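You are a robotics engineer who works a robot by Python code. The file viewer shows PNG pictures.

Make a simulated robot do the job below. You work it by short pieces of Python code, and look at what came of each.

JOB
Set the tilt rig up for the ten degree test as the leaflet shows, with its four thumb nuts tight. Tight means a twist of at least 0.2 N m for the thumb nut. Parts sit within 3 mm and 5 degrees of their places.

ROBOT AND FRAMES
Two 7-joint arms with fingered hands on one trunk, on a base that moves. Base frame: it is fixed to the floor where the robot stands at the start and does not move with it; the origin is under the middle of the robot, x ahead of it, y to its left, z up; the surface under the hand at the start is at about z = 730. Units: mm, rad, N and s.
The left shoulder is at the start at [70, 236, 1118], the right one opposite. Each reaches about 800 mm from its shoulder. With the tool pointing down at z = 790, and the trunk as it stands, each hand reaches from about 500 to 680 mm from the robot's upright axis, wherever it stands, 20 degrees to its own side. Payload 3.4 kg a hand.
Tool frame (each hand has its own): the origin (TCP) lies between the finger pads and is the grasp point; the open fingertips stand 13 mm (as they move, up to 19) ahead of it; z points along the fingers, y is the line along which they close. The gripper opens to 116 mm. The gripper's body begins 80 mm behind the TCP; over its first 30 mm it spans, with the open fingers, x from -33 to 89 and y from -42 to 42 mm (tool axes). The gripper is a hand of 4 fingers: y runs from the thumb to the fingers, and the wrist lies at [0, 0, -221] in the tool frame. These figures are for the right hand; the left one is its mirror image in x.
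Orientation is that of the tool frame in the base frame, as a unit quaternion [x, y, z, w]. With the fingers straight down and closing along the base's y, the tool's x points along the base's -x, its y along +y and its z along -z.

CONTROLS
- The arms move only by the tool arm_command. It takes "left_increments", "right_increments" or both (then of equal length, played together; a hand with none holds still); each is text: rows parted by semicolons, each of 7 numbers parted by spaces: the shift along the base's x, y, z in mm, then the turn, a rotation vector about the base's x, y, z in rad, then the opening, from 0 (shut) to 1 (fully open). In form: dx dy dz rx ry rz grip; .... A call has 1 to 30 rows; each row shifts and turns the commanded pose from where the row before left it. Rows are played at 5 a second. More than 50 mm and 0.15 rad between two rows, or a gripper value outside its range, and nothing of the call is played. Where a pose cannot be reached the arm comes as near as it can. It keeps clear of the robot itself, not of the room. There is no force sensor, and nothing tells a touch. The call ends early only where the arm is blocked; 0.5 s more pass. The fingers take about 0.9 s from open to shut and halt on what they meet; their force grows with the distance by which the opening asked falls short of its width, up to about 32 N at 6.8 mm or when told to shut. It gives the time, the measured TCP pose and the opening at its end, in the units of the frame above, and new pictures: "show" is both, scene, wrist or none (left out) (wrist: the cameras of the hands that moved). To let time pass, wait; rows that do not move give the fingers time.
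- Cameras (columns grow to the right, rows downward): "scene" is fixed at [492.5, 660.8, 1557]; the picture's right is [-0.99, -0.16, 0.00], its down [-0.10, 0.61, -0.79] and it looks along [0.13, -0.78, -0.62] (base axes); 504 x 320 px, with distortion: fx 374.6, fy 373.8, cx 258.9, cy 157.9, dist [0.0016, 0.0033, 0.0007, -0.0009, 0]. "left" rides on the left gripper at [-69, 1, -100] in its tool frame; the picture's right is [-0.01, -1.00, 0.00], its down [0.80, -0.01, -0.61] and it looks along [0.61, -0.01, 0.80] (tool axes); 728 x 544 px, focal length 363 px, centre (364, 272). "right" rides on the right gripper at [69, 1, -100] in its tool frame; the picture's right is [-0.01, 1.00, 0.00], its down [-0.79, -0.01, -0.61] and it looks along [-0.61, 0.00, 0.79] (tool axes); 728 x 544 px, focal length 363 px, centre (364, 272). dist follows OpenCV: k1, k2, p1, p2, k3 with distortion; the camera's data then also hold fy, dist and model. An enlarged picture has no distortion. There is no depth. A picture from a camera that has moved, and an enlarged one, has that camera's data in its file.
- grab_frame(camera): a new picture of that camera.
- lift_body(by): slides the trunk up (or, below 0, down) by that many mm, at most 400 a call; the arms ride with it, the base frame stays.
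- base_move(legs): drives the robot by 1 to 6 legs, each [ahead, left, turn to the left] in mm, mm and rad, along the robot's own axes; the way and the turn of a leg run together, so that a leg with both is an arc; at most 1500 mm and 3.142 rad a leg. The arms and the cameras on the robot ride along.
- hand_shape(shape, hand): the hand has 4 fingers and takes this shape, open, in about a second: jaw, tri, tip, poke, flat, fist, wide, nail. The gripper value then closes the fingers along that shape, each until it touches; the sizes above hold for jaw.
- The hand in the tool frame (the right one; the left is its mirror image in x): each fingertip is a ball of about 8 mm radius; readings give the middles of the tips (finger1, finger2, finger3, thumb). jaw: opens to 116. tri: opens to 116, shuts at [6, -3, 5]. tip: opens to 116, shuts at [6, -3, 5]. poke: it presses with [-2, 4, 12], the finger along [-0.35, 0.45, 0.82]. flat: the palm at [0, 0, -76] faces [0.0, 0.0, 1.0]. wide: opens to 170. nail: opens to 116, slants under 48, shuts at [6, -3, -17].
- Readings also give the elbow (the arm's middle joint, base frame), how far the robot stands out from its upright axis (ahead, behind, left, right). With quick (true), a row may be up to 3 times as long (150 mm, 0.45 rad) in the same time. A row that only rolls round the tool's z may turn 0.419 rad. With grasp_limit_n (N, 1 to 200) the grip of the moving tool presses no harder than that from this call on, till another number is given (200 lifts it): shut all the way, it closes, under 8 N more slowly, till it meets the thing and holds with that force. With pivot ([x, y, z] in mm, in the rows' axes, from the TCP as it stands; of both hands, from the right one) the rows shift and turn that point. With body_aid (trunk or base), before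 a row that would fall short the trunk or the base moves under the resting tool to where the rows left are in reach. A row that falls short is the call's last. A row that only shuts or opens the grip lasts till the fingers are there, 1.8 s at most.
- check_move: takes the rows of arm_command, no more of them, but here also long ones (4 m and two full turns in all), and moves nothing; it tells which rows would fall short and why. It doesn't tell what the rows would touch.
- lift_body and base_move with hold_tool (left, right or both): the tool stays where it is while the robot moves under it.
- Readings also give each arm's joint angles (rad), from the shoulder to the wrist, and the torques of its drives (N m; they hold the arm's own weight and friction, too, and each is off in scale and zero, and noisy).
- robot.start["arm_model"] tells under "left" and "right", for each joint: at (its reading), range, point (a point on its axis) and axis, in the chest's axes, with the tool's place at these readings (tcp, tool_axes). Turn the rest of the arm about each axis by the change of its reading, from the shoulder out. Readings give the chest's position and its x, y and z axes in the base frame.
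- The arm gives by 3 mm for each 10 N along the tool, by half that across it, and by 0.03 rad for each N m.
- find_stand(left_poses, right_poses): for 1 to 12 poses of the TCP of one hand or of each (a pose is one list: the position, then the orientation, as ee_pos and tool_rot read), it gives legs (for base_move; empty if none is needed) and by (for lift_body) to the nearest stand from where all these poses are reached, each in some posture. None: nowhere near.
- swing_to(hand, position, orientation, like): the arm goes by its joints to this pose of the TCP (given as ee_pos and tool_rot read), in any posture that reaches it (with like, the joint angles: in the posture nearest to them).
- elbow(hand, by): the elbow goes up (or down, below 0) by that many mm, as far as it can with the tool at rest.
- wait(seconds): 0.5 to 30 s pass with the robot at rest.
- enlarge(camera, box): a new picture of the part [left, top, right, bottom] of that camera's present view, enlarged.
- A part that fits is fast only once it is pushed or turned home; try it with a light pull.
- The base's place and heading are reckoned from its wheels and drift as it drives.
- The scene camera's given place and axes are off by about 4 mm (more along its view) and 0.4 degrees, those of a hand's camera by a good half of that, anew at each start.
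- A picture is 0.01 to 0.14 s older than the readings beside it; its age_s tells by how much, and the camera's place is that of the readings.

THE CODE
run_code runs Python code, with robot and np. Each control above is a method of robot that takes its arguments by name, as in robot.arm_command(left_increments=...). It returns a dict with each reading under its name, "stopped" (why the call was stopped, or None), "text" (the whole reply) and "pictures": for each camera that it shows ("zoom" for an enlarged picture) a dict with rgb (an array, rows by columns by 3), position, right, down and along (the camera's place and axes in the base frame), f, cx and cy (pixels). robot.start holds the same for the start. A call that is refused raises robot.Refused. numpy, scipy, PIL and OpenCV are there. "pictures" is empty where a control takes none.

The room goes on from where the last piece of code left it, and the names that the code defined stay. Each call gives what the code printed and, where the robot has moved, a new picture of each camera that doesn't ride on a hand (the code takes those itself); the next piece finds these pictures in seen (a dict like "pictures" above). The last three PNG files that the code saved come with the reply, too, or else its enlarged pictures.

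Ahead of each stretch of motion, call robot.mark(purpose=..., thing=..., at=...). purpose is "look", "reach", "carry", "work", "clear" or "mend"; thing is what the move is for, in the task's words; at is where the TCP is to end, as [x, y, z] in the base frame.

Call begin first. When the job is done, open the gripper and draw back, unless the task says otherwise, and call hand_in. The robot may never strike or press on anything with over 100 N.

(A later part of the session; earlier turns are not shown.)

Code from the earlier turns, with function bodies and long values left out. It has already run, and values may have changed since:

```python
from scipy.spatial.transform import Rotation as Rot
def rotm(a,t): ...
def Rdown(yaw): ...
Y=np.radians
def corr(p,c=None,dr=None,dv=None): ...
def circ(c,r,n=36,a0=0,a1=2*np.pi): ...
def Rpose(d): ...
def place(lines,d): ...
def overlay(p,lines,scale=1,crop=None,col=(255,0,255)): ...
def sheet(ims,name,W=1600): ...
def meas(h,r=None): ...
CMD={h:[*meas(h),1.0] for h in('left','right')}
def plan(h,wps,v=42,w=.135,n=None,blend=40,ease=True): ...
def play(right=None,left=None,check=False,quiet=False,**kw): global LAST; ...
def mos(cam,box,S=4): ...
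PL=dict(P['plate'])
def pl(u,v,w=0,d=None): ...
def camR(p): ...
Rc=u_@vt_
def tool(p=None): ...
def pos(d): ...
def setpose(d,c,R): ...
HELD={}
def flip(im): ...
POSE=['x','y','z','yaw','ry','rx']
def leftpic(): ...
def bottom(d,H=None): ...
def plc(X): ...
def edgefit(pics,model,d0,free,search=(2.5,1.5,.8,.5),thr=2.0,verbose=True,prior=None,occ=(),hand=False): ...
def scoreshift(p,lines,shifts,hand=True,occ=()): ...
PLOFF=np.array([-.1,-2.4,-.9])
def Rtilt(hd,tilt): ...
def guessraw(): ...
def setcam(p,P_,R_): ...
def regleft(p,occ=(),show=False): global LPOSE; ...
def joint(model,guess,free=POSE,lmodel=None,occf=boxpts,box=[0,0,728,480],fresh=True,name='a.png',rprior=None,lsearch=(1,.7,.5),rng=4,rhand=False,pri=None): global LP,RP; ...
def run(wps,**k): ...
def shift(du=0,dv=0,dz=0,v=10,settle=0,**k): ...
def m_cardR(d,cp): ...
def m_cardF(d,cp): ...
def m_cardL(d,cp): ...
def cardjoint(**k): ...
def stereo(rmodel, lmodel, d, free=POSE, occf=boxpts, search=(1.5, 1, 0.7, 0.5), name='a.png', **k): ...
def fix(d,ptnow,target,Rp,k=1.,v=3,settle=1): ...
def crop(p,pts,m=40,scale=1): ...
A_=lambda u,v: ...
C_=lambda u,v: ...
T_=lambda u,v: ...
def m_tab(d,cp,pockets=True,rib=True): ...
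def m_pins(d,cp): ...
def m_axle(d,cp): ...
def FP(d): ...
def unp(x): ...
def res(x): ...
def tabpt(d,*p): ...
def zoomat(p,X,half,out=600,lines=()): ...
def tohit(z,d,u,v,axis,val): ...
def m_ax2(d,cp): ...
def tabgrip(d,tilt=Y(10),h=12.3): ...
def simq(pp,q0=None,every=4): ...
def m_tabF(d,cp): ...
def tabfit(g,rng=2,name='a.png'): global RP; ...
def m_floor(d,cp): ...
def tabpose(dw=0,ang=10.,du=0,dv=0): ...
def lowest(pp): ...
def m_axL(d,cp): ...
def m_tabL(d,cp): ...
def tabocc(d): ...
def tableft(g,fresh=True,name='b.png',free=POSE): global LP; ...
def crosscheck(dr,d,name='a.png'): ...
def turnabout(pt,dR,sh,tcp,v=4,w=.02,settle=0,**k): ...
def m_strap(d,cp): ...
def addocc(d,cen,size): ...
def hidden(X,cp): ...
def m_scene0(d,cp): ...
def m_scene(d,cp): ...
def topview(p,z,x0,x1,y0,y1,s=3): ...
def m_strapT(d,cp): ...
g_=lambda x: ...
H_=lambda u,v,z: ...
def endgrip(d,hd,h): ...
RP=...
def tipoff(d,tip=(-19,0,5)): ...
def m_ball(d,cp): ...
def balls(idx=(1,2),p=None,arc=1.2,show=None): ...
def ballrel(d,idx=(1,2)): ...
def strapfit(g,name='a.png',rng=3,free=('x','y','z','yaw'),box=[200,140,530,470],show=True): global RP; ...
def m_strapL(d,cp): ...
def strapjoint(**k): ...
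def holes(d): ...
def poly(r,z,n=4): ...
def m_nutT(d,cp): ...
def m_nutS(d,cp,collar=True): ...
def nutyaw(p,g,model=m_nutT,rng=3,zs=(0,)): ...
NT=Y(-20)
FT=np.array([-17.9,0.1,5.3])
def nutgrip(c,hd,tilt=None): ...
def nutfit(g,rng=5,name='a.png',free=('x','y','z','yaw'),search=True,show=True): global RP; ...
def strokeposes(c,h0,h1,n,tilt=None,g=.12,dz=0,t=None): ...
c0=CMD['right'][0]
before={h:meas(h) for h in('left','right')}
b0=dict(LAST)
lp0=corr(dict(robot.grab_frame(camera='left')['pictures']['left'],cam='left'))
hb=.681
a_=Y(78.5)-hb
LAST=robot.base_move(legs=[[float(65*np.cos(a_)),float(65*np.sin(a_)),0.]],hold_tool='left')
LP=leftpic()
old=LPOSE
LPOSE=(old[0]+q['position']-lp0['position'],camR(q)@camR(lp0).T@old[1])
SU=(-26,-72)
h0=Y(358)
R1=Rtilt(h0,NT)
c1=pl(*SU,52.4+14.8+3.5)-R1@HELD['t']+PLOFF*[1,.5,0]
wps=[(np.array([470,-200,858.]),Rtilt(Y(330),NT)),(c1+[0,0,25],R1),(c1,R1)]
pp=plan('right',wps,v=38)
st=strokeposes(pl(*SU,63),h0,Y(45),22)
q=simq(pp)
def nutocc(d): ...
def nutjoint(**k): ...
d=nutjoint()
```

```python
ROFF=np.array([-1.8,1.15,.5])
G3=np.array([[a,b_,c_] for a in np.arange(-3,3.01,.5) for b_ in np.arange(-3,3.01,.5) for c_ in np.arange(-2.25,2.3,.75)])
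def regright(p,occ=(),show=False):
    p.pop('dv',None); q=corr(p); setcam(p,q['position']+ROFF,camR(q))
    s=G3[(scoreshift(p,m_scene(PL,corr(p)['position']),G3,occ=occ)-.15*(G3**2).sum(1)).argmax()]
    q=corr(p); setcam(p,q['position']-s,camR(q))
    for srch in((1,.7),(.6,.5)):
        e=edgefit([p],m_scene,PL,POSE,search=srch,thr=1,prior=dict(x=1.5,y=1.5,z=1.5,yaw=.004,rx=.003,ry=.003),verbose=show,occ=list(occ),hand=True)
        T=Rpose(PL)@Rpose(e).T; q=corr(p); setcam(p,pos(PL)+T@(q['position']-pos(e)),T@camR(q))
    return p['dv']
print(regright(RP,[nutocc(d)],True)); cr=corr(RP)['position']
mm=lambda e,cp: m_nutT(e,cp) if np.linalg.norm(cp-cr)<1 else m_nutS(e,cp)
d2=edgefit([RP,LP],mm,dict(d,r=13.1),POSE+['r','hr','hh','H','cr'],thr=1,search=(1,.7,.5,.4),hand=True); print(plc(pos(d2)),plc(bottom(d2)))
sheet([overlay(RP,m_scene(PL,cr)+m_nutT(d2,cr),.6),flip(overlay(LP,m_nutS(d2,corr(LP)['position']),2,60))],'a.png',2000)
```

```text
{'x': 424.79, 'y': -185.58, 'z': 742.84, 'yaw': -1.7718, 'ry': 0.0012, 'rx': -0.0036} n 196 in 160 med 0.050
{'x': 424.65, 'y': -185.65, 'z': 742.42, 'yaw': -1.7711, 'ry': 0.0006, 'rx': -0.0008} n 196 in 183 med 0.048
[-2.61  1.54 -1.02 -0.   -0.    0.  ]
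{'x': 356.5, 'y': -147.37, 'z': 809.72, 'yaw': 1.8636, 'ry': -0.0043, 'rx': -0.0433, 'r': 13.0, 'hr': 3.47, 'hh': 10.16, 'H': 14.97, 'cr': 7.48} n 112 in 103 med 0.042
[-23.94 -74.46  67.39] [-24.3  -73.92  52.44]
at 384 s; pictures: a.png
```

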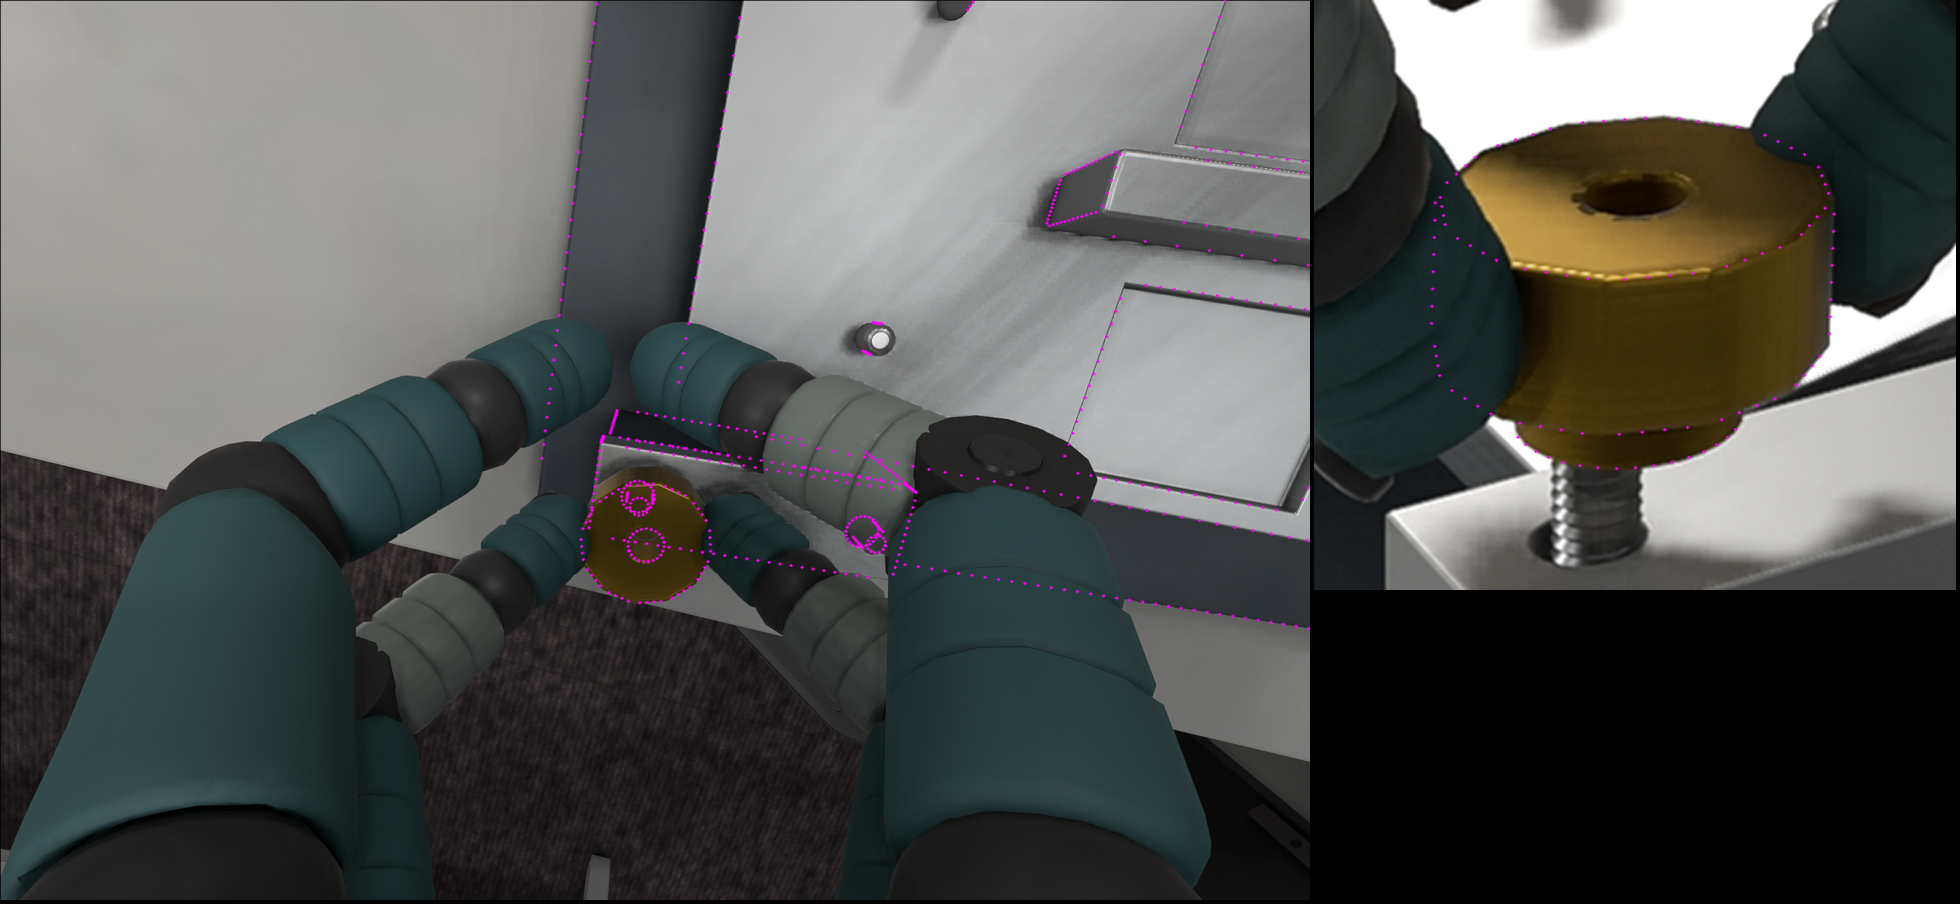

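```python
NUT=dict(d2,r=13.0,hr=3.45,hh=10.1,H=15.,cr=7.5); TB_=np.array([1.1,.1,.35])
def toolP(p):
    q=corr(p); R=camR(q)@Rc.T; return q['position']-R@[69,.5,-100],R
print(tool()[0],toolP(dict(RP,dv=None))[0])
def nutmeas(g=None,fresh=True,free=POSE,name='a.png',rng=2,show=True,yaws=False,held=True):
    global RP,LP,ROFF,NREL
    if fresh: RP=mos('right',[0,0,728,480],3); LP=leftpic()
    RP.pop('dv',None)
    if g is None:
        p_,R_=toolP(RP); g=setpose(NUT,p_+R_@NREL[0]+ROFF,R_@NREL[1])
    dv=regright(RP,[nutocc(g)]); 
    if held: g=setpose(g,pos(g)+dv[:3]-ROFF,Rpose(g))
    ROFF=.6*ROFF+.4*dv[:3]; regleft(LP,occ=[nutocc(g)]); cr=corr(RP)['position']; cl=corr(LP)['position']
    G=np.array([[a,b_,c_] for a in np.arange(-rng,rng+.01,.4) for b_ in np.arange(-rng,rng+.01,.4) for c_ in np.arange(-rng,rng+.01,.4)]); best=(-1,)
    for y in (np.arange(0,30,3.) if yaws else [0]):
        e=setpose(g,pos(g),Rpose(g)@rotm([0,0,1],Y(y))); s=scoreshift(RP,m_nutT(e,cr),G)+scoreshift(LP,m_nutS(e,cl),G)
        if s.max()>best[0]: best=(s.max(),setpose(e,pos(e)+G[s.argmax()],Rpose(e)))
    mm=lambda e,cp: m_nutT(e,cp) if np.linalg.norm(cp-cr)<1 else m_nutS(e,cp)
    d=edgefit([RP,LP],mm,best[1],free,thr=1,search=(.8,.6,.4),hand=True,verbose=False,prior=dict(rx=.05,ry=.05))
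    p_,R_=toolP(RP); NREL=(R_.T@(pos(d)-p_),R_.T@Rpose(d)); h=np.arctan2(R_[1,0],R_[0,0])
    print('top',plc(pos(d)),'bottom',plc(bottom(d)),'tilt(across,along)',(Rdown(h).T@Rpose(d)[:,2])[:2].round(3)*1e3,'yaw %.1f'%(np.degrees(d['yaw'])%30),'from pinch',Rdown(h).T@(pos(d)-p_-R_@FT),'cam off',dv[:3])
    if show: sheet([zoomat(RP,pos(d),34,640,m_nutT(d,cr))['rgb'],flip(zoomat(LP,pos(d)-[0,0,9],27,800,m_nutS(d,cl))['rgb'])],name,1900)
    return d
p_,R_=toolP(RP); NREL=(R_.T@(pos(d2)-p_),R_.T@Rpose(d2))
def nutfix(d,target,k=1.,v=3,settle=1):
    zn=Rpose(d)[:,2]; dR=Rot.from_rotvec(k*np.cross(zn,[0,0,1])).as_matrix(); p_,R_=toolP(RP); b_=bottom(d)
    c=CMD['right'][0]+(np.array(target)+dR@(p_-b_)-p_); pp=plan('right',[(c,dR@CMD['right'][1])],v=v,w=.03,ease=False); play(pp+[pp[-1]]*settle)
nutfix(d2,pl(*SU,53.6),k=.7); d=nutmeas()
```

```text
[ 374.17 -148.2   815.82] [ 375.44 -150.95  809.8 ]
r t 385.3 pos [ 376.9 -144.2  816.6] err [-0.3   1.15 -3.02] rot err [ 0.67 -0.26  8.48] hd 358.7 gap 19.7 q [ 1.43 -0.04 -1.72  1.58  1.21 -1.67 -2.35] chest [ 104.1 -440.6 1116.4] 
top [-27.07 -72.71  70.  ] bottom [-27.03 -72.96  55.  ] tilt(across,along) [17.  1.] yaw 16.4 from pinch [ -1.47  -2.26 -12.2 ] cam off [-2.94  1.9  -1.1 ]
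at 385 s; pictures: scene, a.png
```

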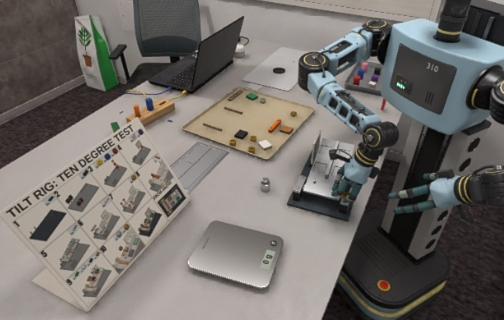

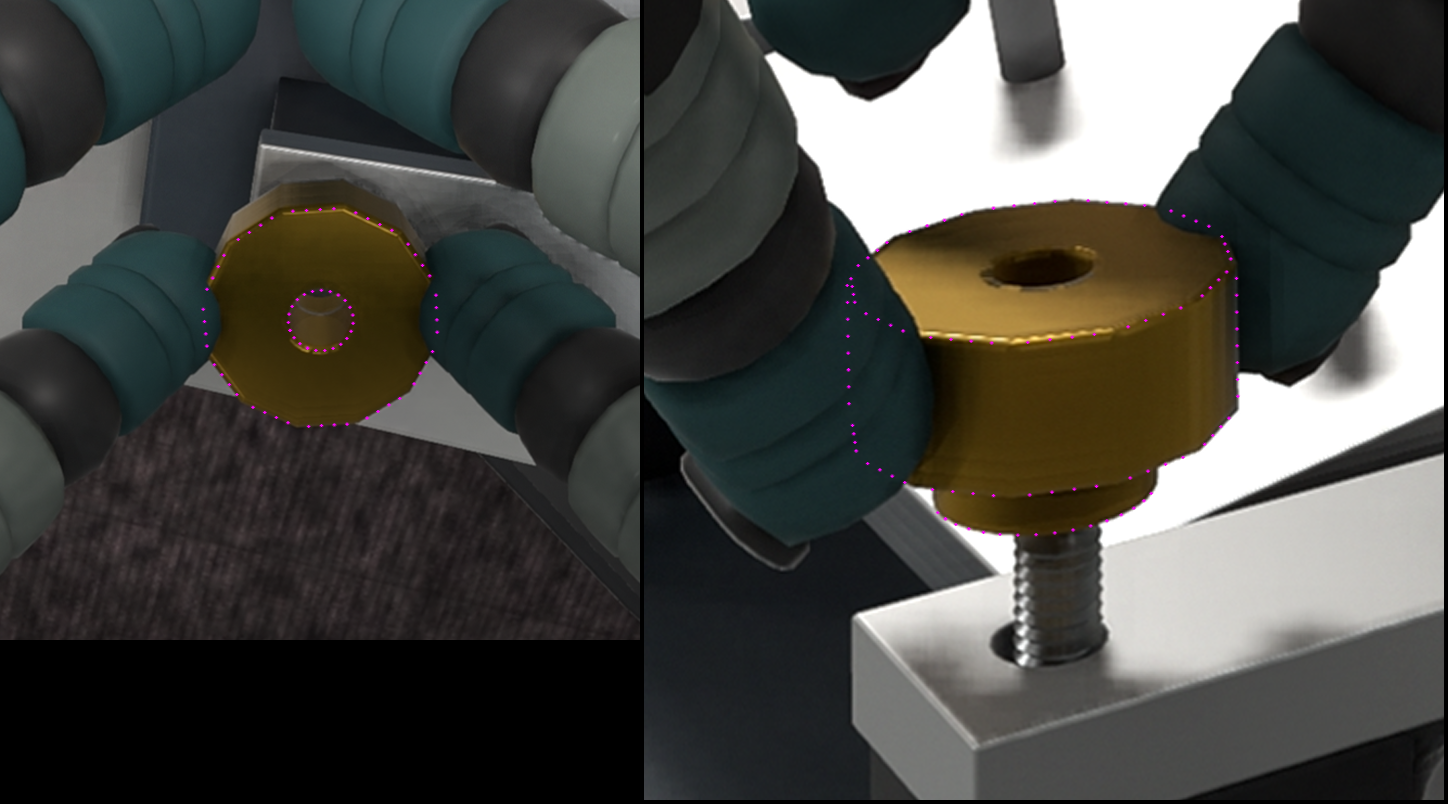

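```python
def toolP(p):
    p_,R_=tool(p); a=corr(dict(p,dv=None)); b_=corr(p); T=camR(b_)@camR(a).T
    return b_['position']+T@(p_-a['position']),T@R_
p_,R_=toolP(RP); NREL=(R_.T@(pos(d)-p_),R_.T@Rpose(d)); print(NREL[0])
shift(.9,.85,-1.5,v=3,settle=1); d=nutmeas()
```

```text
[-16.14   0.83  -0.59]
r t 386.0 pos [ 376.4 -143.9  815.2] err [-1.46  2.51 -2.92] rot err [ 2.97 -0.31  6.83] hd 358.6 gap 19.7 q [ 1.43 -0.03 -1.72  1.58  1.2  -1.66 -2.35] chest [ 104.1 -440.7 1116.4] 
top [-27.05 -71.94  67.97] bottom [-27.05 -72.23  52.97] tilt(across,along) [19.  3.] yaw 16.5 from pinch [-0.19  0.64 -6.15] cam off [-3.02  3.08 -0.74]
at 386 s; pictures: scene, a.png
```

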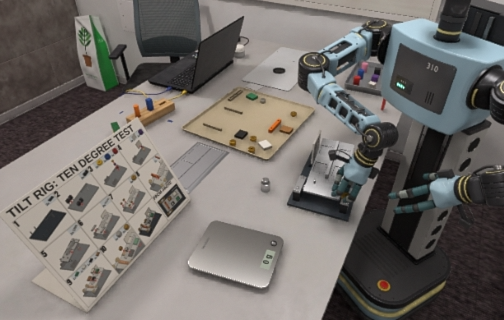

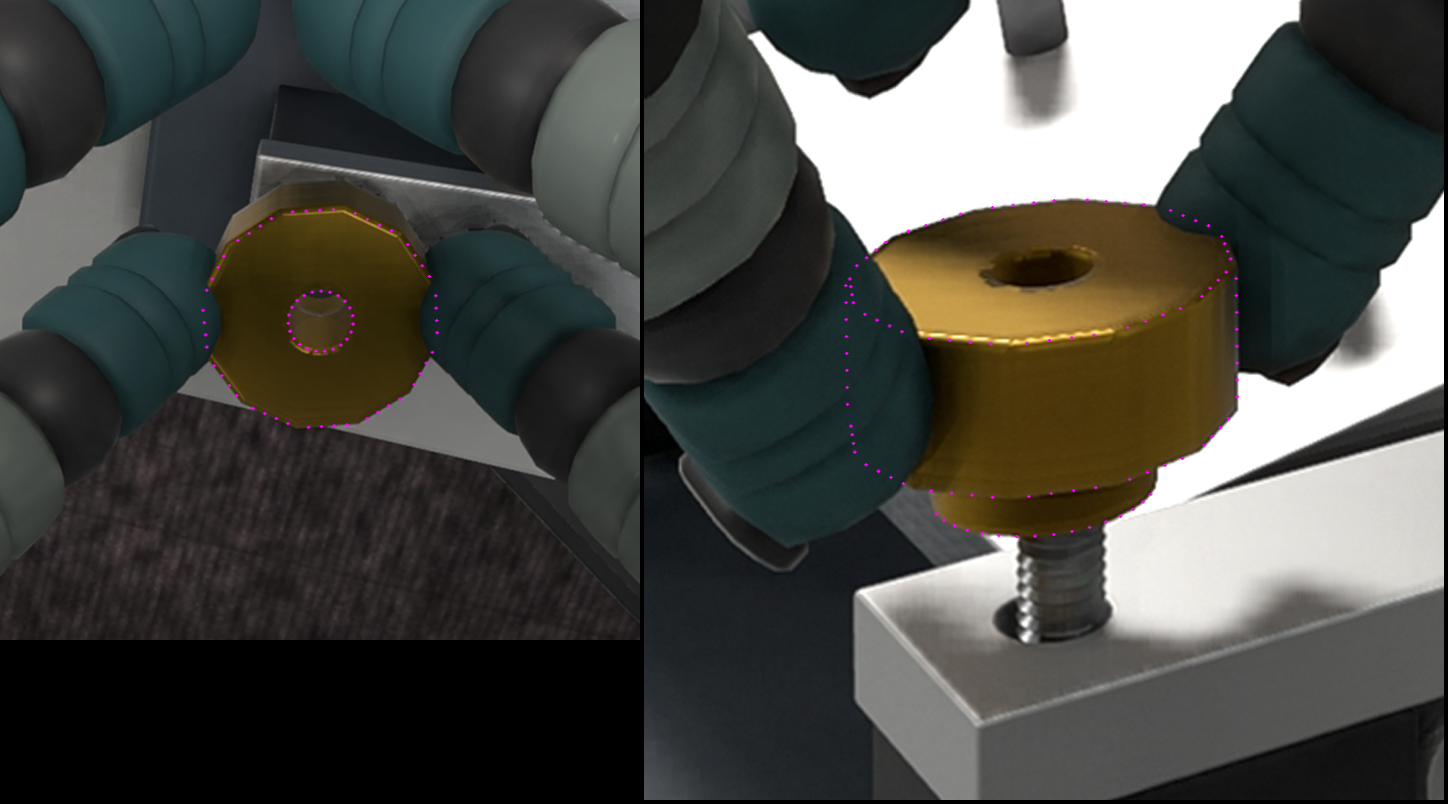

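```python
c0=CMD['right'][0]+Rpose(PL)@[.9,.15,0]; R=CMD['right'][1]
play([[c0-[0,0,dz],R,.12] for dz in(.05,.3,1.2,2.5,3.8)]); d=nutmeas()
```

```text
r t 387.3 pos [ 377.4 -146.   811.5] err [-0.43  1.32 -2.82] rot err [ 2.97 -0.31  6.83] hd 358.6 gap 19.7 q [ 1.43 -0.03 -1.73  1.59  1.2  -1.66 -2.35] chest [ 104.1 -440.7 1116.4] 
top [-26.13 -72.07  64.85] bottom [-26.17 -72.34  49.86] tilt(across,along) [17.  6.] yaw 16.8 from pinch [-0.27  0.57 -5.93] cam off [-3.63  2.21 -0.08]
at 387 s; pictures: scene, a.png
```

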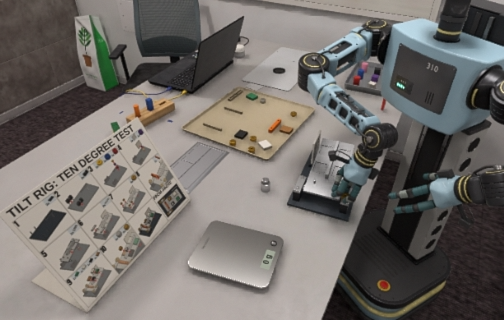

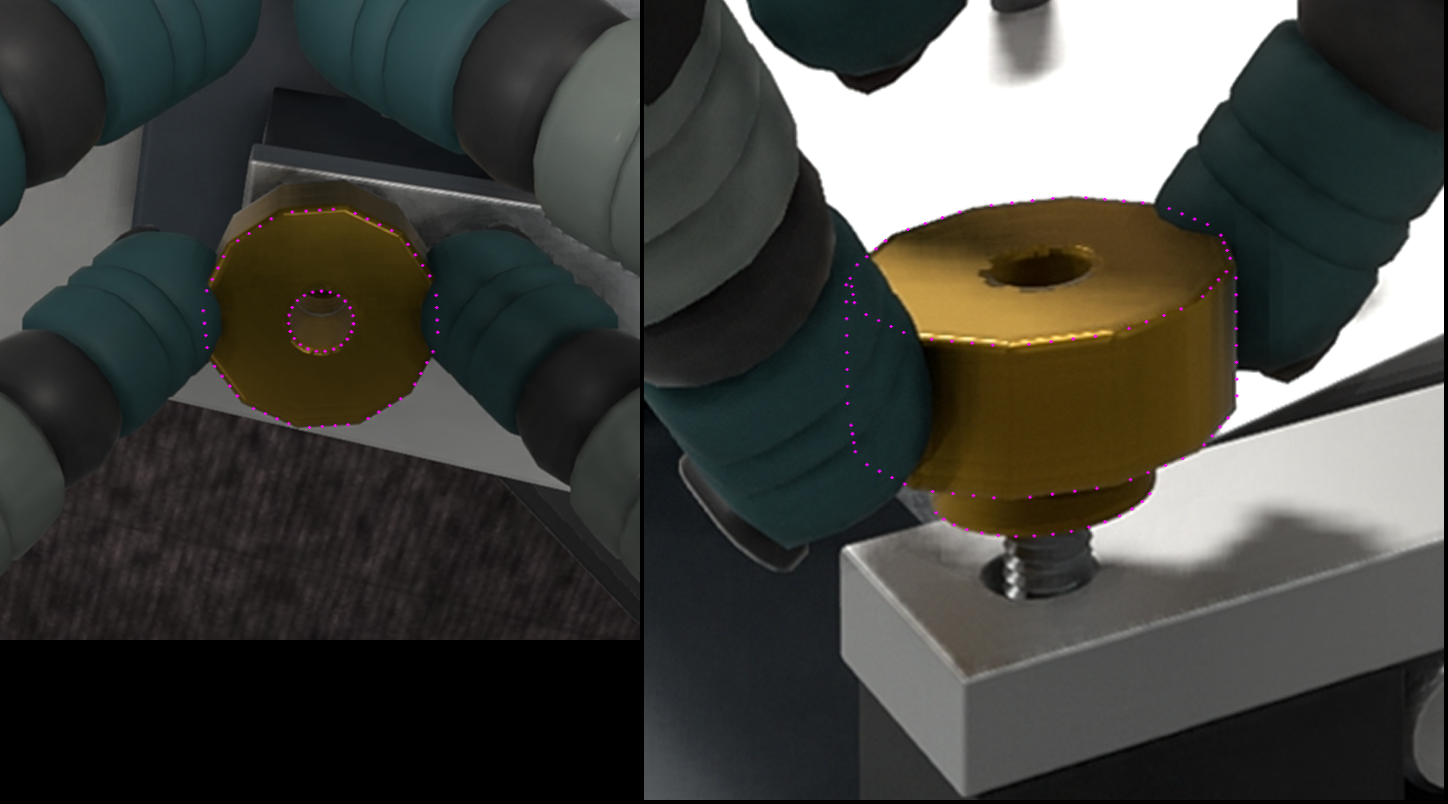

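```python
shift(.1,.2,-3.2,v=1.2); d=nutmeas()
```

```text
r t 388.1 pos [ 377.7 -146.1  809.4] err [-0.3   1.36 -1.72] rot err [ 2.97 -0.31  6.83] hd 358.6 gap 19.6 q [ 1.42 -0.03 -1.73  1.58  1.2  -1.65 -2.35] chest [ 103.7 -441.1 1116.5] 
top [-25.83 -72.23  63.16] bottom [-25.86 -72.17  48.16] tilt(across,along) [-4.  2.] yaw 16.9 from pinch [-0.57  0.56 -6.66] cam off [-3.09  1.84 -0.22]
at 388 s; pictures: scene, a.png
```

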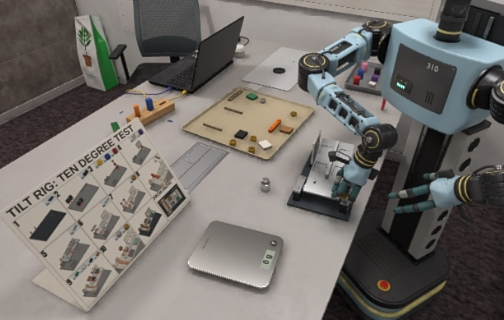

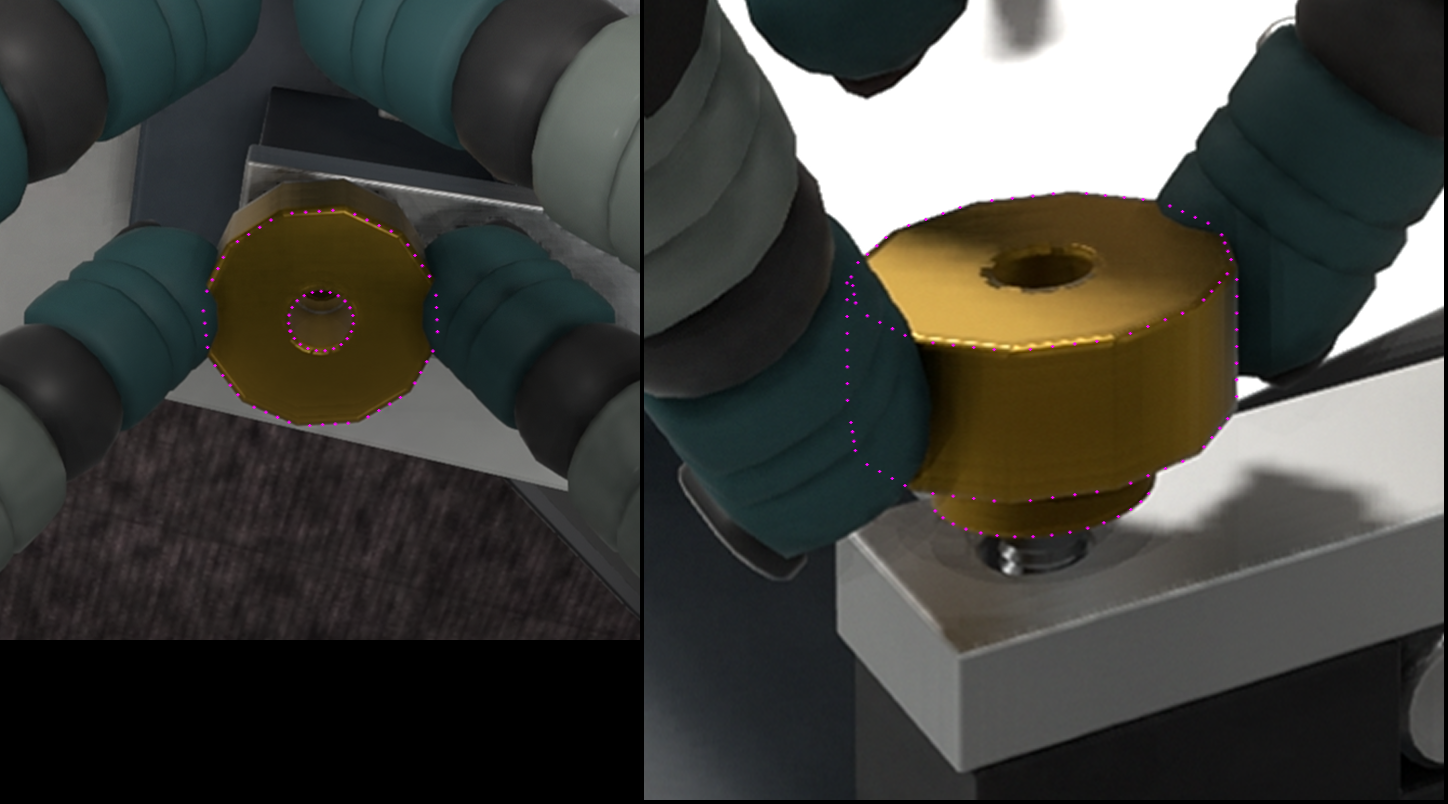

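```python
def turnrows(ang,step=.148,dz=0.,g=None,t=None,axis=None,ease=2.):
    c0,R0,g0=CMD['right']; ax=axis if axis is not None else c0+R0@(NREL[0]-TB_ if t is None else t)
    def prof(n): k=np.arange(n); return np.minimum(1,np.minimum((k+1)/ease,(n-k)/ease))
    n=1
    while prof(n).sum()*step<abs(ang): n+=1
    S=np.cumsum(prof(n))/prof(n).sum(); out=[]
    for s in S:
        Q=rotm([0,0,1],ang*s); out.append([ax+Q@(c0-ax)+[0,0,dz*s],Q@R0,g0 if g is None else g])
    return out
robot.mark(purpose='work',thing='thumb nut',at=list(map(float,CMD['right'][0])))
y0=d['yaw']; rows=turnrows(-Y(120),dz=-.3)
if play(rows,check=True): play(rows); d=nutmeas(rng=2.8); print(np.degrees(d['yaw']-y0), LPOSE[0])
```

```text
16 rows: every row is in reach
right 
r t 391.8 pos [ 350.4 -160.7  808.4] err [-2.16  1.64 -2.42] rot err [-3.35 -3.35  8.7 ] hd 238.7 gap 19.6 q [ 1.25 -0.01 -1.5   1.3   1.51 -1.73 -0.58] chest [ 105.2 -442.  1118.3] 
top [-26.   -72.48  63.01] bottom [-25.87 -72.4   48.01] tilt(across,along) [-7.  8.] yaw 18.3 from pinch [-0.44  0.34 -6.56] cam off [0.64 2.97 1.12]
-118.5842986930748 [123.06  15.18 925.58]
at 392 s; pictures: scene, a.png
```

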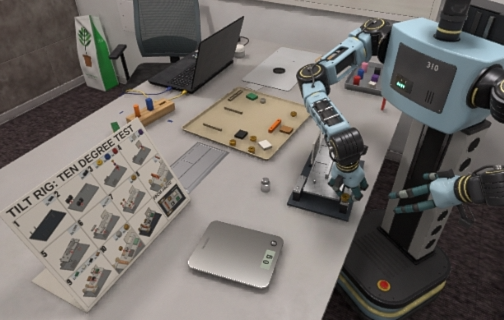

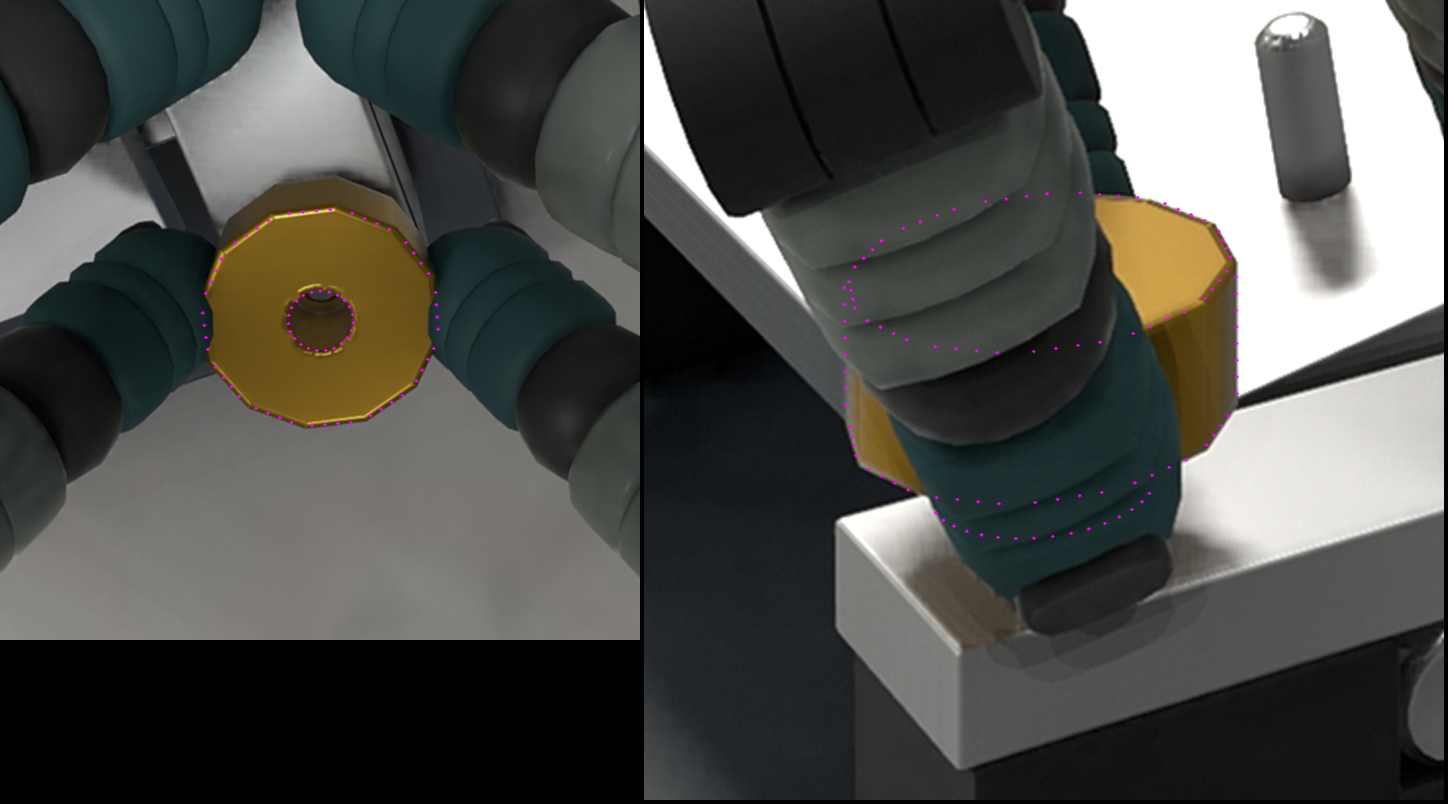

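```python
rows=turnrows(-Y(215),step=.22,dz=-.7)
if play(rows,check=True): play(rows,quick=True); d=nutmeas(rng=2.8); print(LPOSE[0])
```

```text
19 rows: every row is in reach
right 
r t 396.2 pos [ 376.8 -138.5  809.8] err [ 0.31  2.26 -0.32] rot err [1.18 4.27 2.69] hd 23.4 gap 19.6 q [ 0.66 -0.08 -1.1   1.69  0.26 -2.    3.01] chest [ 103.4 -440.9 1120.3] 
top [-25.72 -72.1   62.13] bottom [-25.87 -71.99  47.13] tilt(across,along) [-12.   4.] yaw 21.3 from pinch [-1.29  0.87 -6.76] cam off [-1.64  1.44 -1.04]
[122.72  15.55 925.39]
at 396 s; pictures: scene, a.png
```

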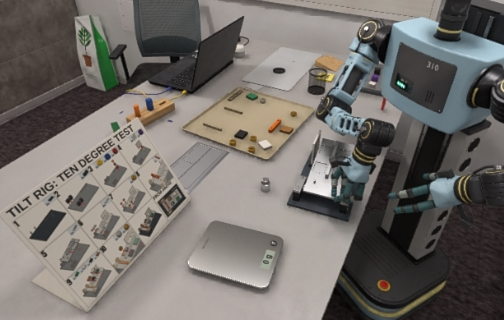

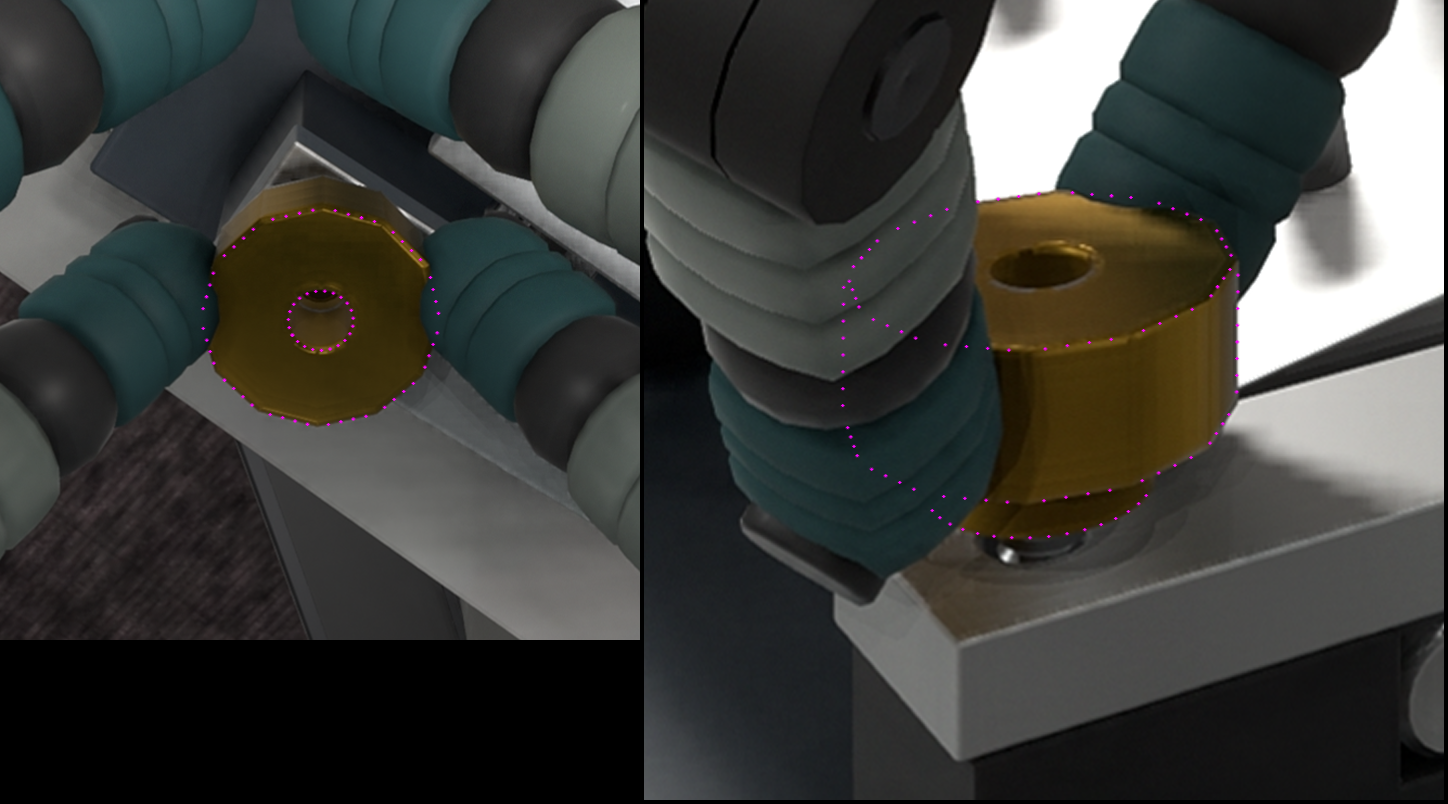

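```python
TIP=np.array([-19,0,5.]); 
c0,R0,_=CMD['right']; AX=c0+R0@(np.array([-16.3,.6,-1.2])-TB_)+[0,0,-.6]; print(AX,plc(AX),c0+R0@(NREL[0]-TB_),LAST['right_joint torques'])
def headingrad(R): return np.arctan2(R[1,0],R[0,0])
def tiltof(R): return np.arcsin(-R[2,0])
HD=Y(23.6)
def backrows(h1,tilt,depth=4.5,step=.40,g=.31,ease=1.6):
    c0,R0,g0=CMD['right']; t0=tiltof(R0); p0=c0+R0@TIP; p1=AX-[0,0,depth]; ang=h1-HD
    def prof(n): k=np.arange(n); return np.minimum(1,np.minimum((k+1)/ease,(n-k)/ease))
    n=1
    while prof(n).sum()*step<abs(ang): n+=1
    S=np.cumsum(prof(n))/prof(n).sum(); out=[[c0+[0,0,.2],R0,(g+.22)/2],[c0+[0,0,.5],R0,g]]
    for s in S:
        k=min(1,3*s); R=Rtilt(HD+ang*s,t0+(tilt-t0)*s); out.append([p0+(p1-p0)*k-R@TIP,R,g])
    return out
print(np.degrees(tiltof(R0)),np.degrees(headingrad(R0)))
HD=headingrad(R0); rows=backrows(Y(350),Y(-12))
if play(rows,check=True): play(rows,quick=True); HD=Y(350); d=nutmeas(setpose(d,pl(*SU,62.13),rotm([0,0,1],d['yaw'])),held=False,rng=1.2); print(LPOSE[0],LAST['right_joint torques'])
```

```text
[ 361.06 -147.92  805.51] [-24.31 -69.87  63.17] [ 360.52 -148.65  806.18] [8.38, -5.53, 3.41, 4.75, -0.51, -0.21, 0.06]
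-18.409460753108995 23.250951607234295
18 rows: every row is in reach
right 
r t 401.1 pos [ 377.8 -148.7  808.2] err [-0.54  2.26 -1.65] rot err [-0.49 -1.64  5.39] hd 350.3 gap 36.6 q [ 1.33  0.03 -1.64  1.57  1.19 -1.66 -2.29] chest [ 103.7 -441.  1120.6] 
top [-25.82 -72.32  62.29] bottom [-25.85 -72.23  47.29] tilt(across,along) [-6.  2.] yaw 21.2 from pinch [-0.73  0.67 -6.46] cam off [-3.58  1.3  -0.69]
[122.75  15.41 925.42] [10.98, -1.98, 6.14, 0.95, -0.05, -0.18, 0.05]
at 401 s; pictures: scene, a.png
```

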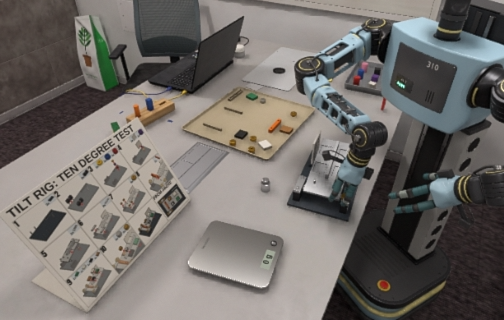

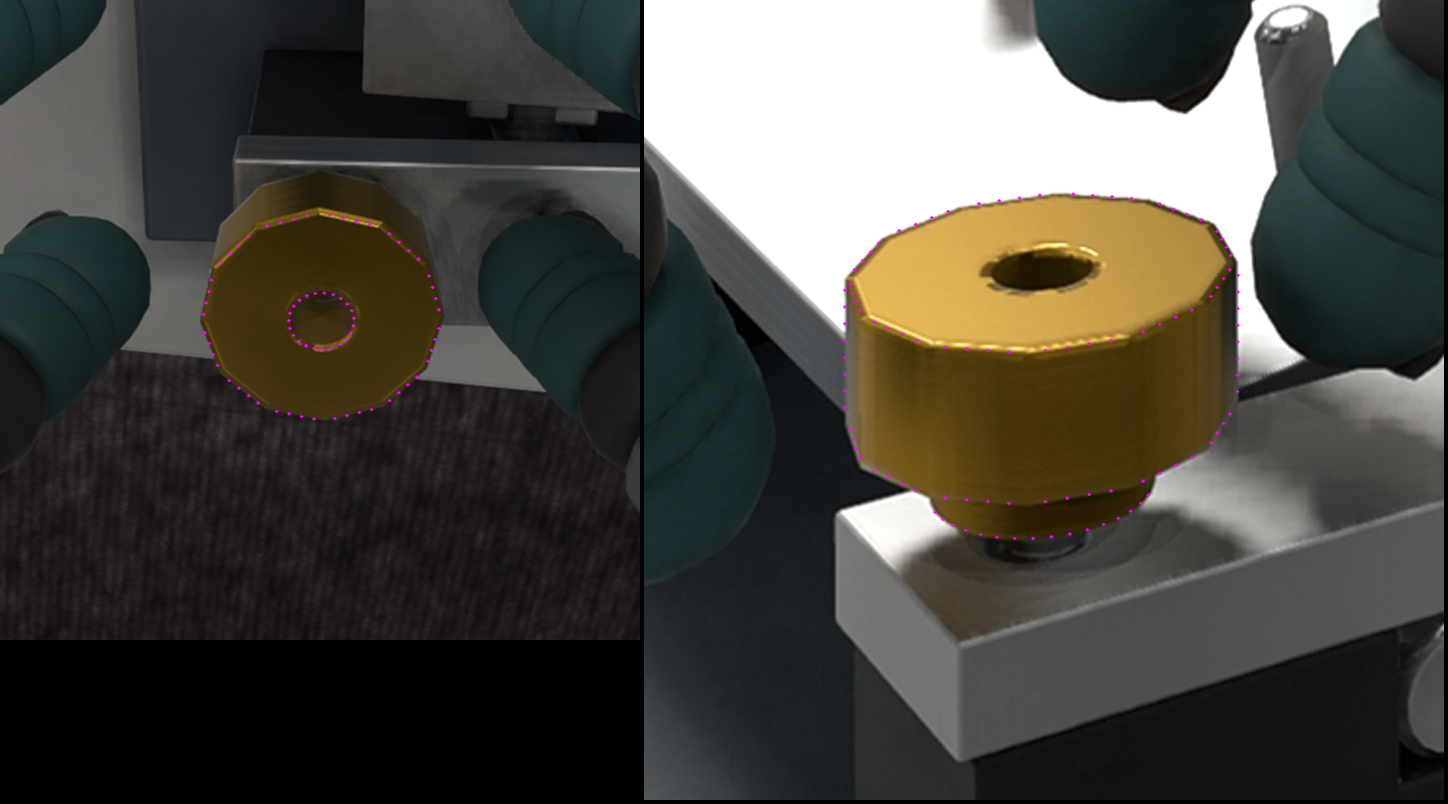

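```python
def recentre(d,depth=4.5):
    global AX
    p_,R_=toolP(RP); e=pos(d)-(p_+R_@FT); c0,R0,_=CMD['right']; AX=c0+R0@TIP+e; return e
def stroke(h1,step=.3,n=8,depth=4.5,g=.12,quick=True):
    # close on the nut, then turn it clockwise to the heading h1
    global HD,AX
    c0,R0,g0=CMD['right']; c=AX-[0,0,depth]-R0@TIP; pre=[[c0+(c-c0)*.7,R0,.25],[c,R0,.19],[c+[0,0,.15],R0,g]]
    CMD['right']=[c,R0,g]; dz=(h1-HD)/(2*np.pi); rows=turnrows(h1-HD,step,dz,axis=AX); CMD['right']=[c0,R0,g0]
    if not play(pre+rows,check=True): raise RuntimeError
    play(pre+rows,quick=quick,grasp_limit_n=n); HD=h1; AX=AX+[0,0,dz]; print('  torques',LAST['right_joint torques'])
def back(h1,tilt,d,depth=4.5):
    global HD
    rows=backrows(h1,tilt,depth)
    if not play(rows,check=True): raise RuntimeError
    play(rows,quick=True); HD=h1
    g=setpose(d,pl(*SU,plc(AX)[2]-ZOFF),np.eye(3)); d=nutmeas(g,held=False,rng=1.2,yaws=True,free=['x','y','z','yaw']); print('  left cam',LPOSE[0],'t7',LAST['right_joint torques'][6]); return d
recentre(d); ZOFF=plc(AX)[2]-plc(pos(d))[2]; print(AX,ZOFF)
stroke(Y(37)); d=back(Y(362),Y(-12),d)
```

```text
[ 360.23 -148.46  807.47] 2.844633617220211
23 rows: every row is in reach
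right 
r t 411.6 pos [ 373.4 -135.1  810.7] err [-0.84  2.8  -0.24] rot err [3.1  1.27 3.16] hd 37.1 gap 20.6 q [ 0.72 -0.02 -1.09  1.7   0.46 -1.93  2.82] chest [ 103.2 -440.9 1120.1] 
  torques [8.79, -4.52, 3.95, 4.83, -0.52, -0.27, 0.05]
17 rows: every row is in reach
right 
r t 417.0 pos [ 374.7 -146.4  810.8] err [-3.06  1.44 -0.14] rot err [-2.87  2.88 11.07] hd 2.7 gap 35.0 q [ 1.37  0.04 -1.66  1.62  1.2  -1.61 -2.47] chest [ 103.6 -441.  1120.5] 
top [-25.77 -72.23  61.45] bottom [-25.77 -72.23  46.45] tilt(across,along) [0. 0.] yaw 15.0 from pinch [ 2.67 -1.1  -1.6 ] cam off [-2.38  1.65  0.79]
  left cam [122.74  15.47 925.44] t7 0.03
at 417 s; pictures: scene, a.png
```

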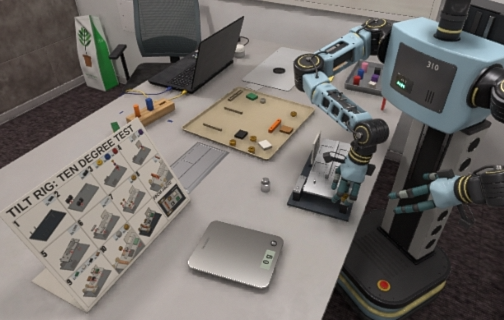

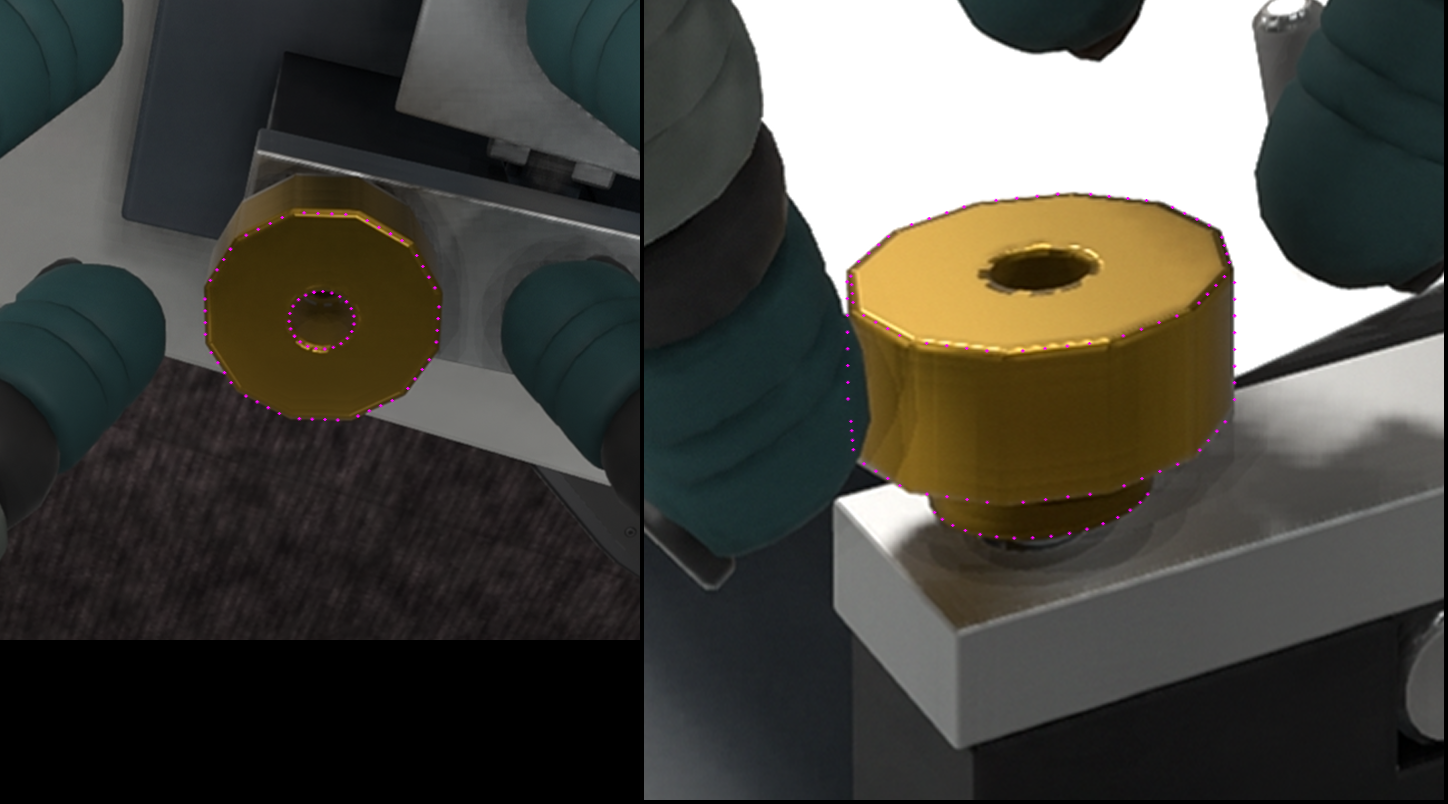

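```python
def recentre(d,k=.5):
    global AX,ZOFF
    p_,R_=toolP(RP); e=pos(d)-(p_+R_@FT); c0,R0,_=CMD['right']; new=c0+R0@TIP+e; AX=AX+k*(new-AX); ZOFF=plc(AX)[2]-plc(pos(d))[2]; print('  axis',AX,'seen',new)
def stroke(h1,step=.3,n=8,depth=4.5,g=.12,quick=True):
    global HD,AX
    c0,R0,g0=CMD['right']; c=AX-[0,0,depth]-R0@TIP; pre=[]
    for a,k,gg in((-.012,.7,.25),(-.024,1,.19),(-.04,1,g)):
        Q=rotm([0,0,1],a); pre.append([AX+Q@(c0+(c-c0)*k-AX),Q@R0,gg])
    CMD['right']=pre[-1]; dz=(h1-HD)/(2*np.pi); rows=turnrows(h1-HD+.04,step,dz,axis=AX); CMD['right']=[c0,R0,g0]
    if not play(pre+rows,check=True): raise RuntimeError
    play(pre+rows,quick=quick,grasp_limit_n=n); HD=h1; AX=AX+[0,0,dz]; print('  torques',LAST['right_joint torques'])
def backrows(h1,tilt,depth=4.5,step=.40,g=.31):
    c0,R0,g0=CMD['right']; t0=tiltof(R0); p0=c0+R0@TIP; p1=AX-[0,0,depth]; ang=h1-HD
    def prof(n): k=np.arange(n); return np.minimum(1,np.minimum((k+1)/2,((n-k)/3.3)**1.5))
    n=1
    while prof(n).sum()*step<abs(ang): n+=1
    S=np.cumsum(prof(n))/prof(n).sum(); out=[[c0+[0,0,.6],R0,g]]
    for s in S:
        k=min(1,3*s); R=Rtilt(HD+ang*s,t0+(tilt-t0)*s); out.append([p0+(p1-p0)*k+[0,0,.6*(1-k)]-R@TIP,R,g])
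    return out
recentre(d); stroke(Y(37)); d=back(Y(362),Y(-12),d)
```

```text
axis [ 361.54 -147.84  805.15] seen [ 362.85 -147.23  803.7 ]
23 rows: every row is in reach
right 
r t 422.1 pos [ 374.4 -136.1  808.3] err [-1.15  1.19 -0.29] rot err [1.94 2.76 9.51] hd 37.5 gap 17.7 q [ 0.73 -0.02 -1.1   1.69  0.47 -1.92  2.82] chest [ 103.6 -441.4 1120.2] 
  torques [8.69, -5.54, 4.28, 4.57, -0.23, 0.43, 0.06]
18 rows: every row is in reach
right 
r t 427.1 pos [ 376.5 -145.5  808.7] err [-2.57  1.73  0.11] rot err [-4.79 -1.13 10.85] hd 2.7 gap 35.0 q [ 1.38  0.04 -1.68  1.61  1.2  -1.6  -2.47] chest [ 103.7 -440.9 1120.5] 
top [-25.78 -72.28  60.56] bottom [-25.78 -72.28  45.56] tilt(across,along) [0. 0.] yaw 6.1 from pinch [ 0.57 -0.19 -2.89] cam off [-3.6   1.77  0.38]
  left cam [122.7   15.47 925.47] t7 0.04
at 427 s; pictures: scene, a.png
```

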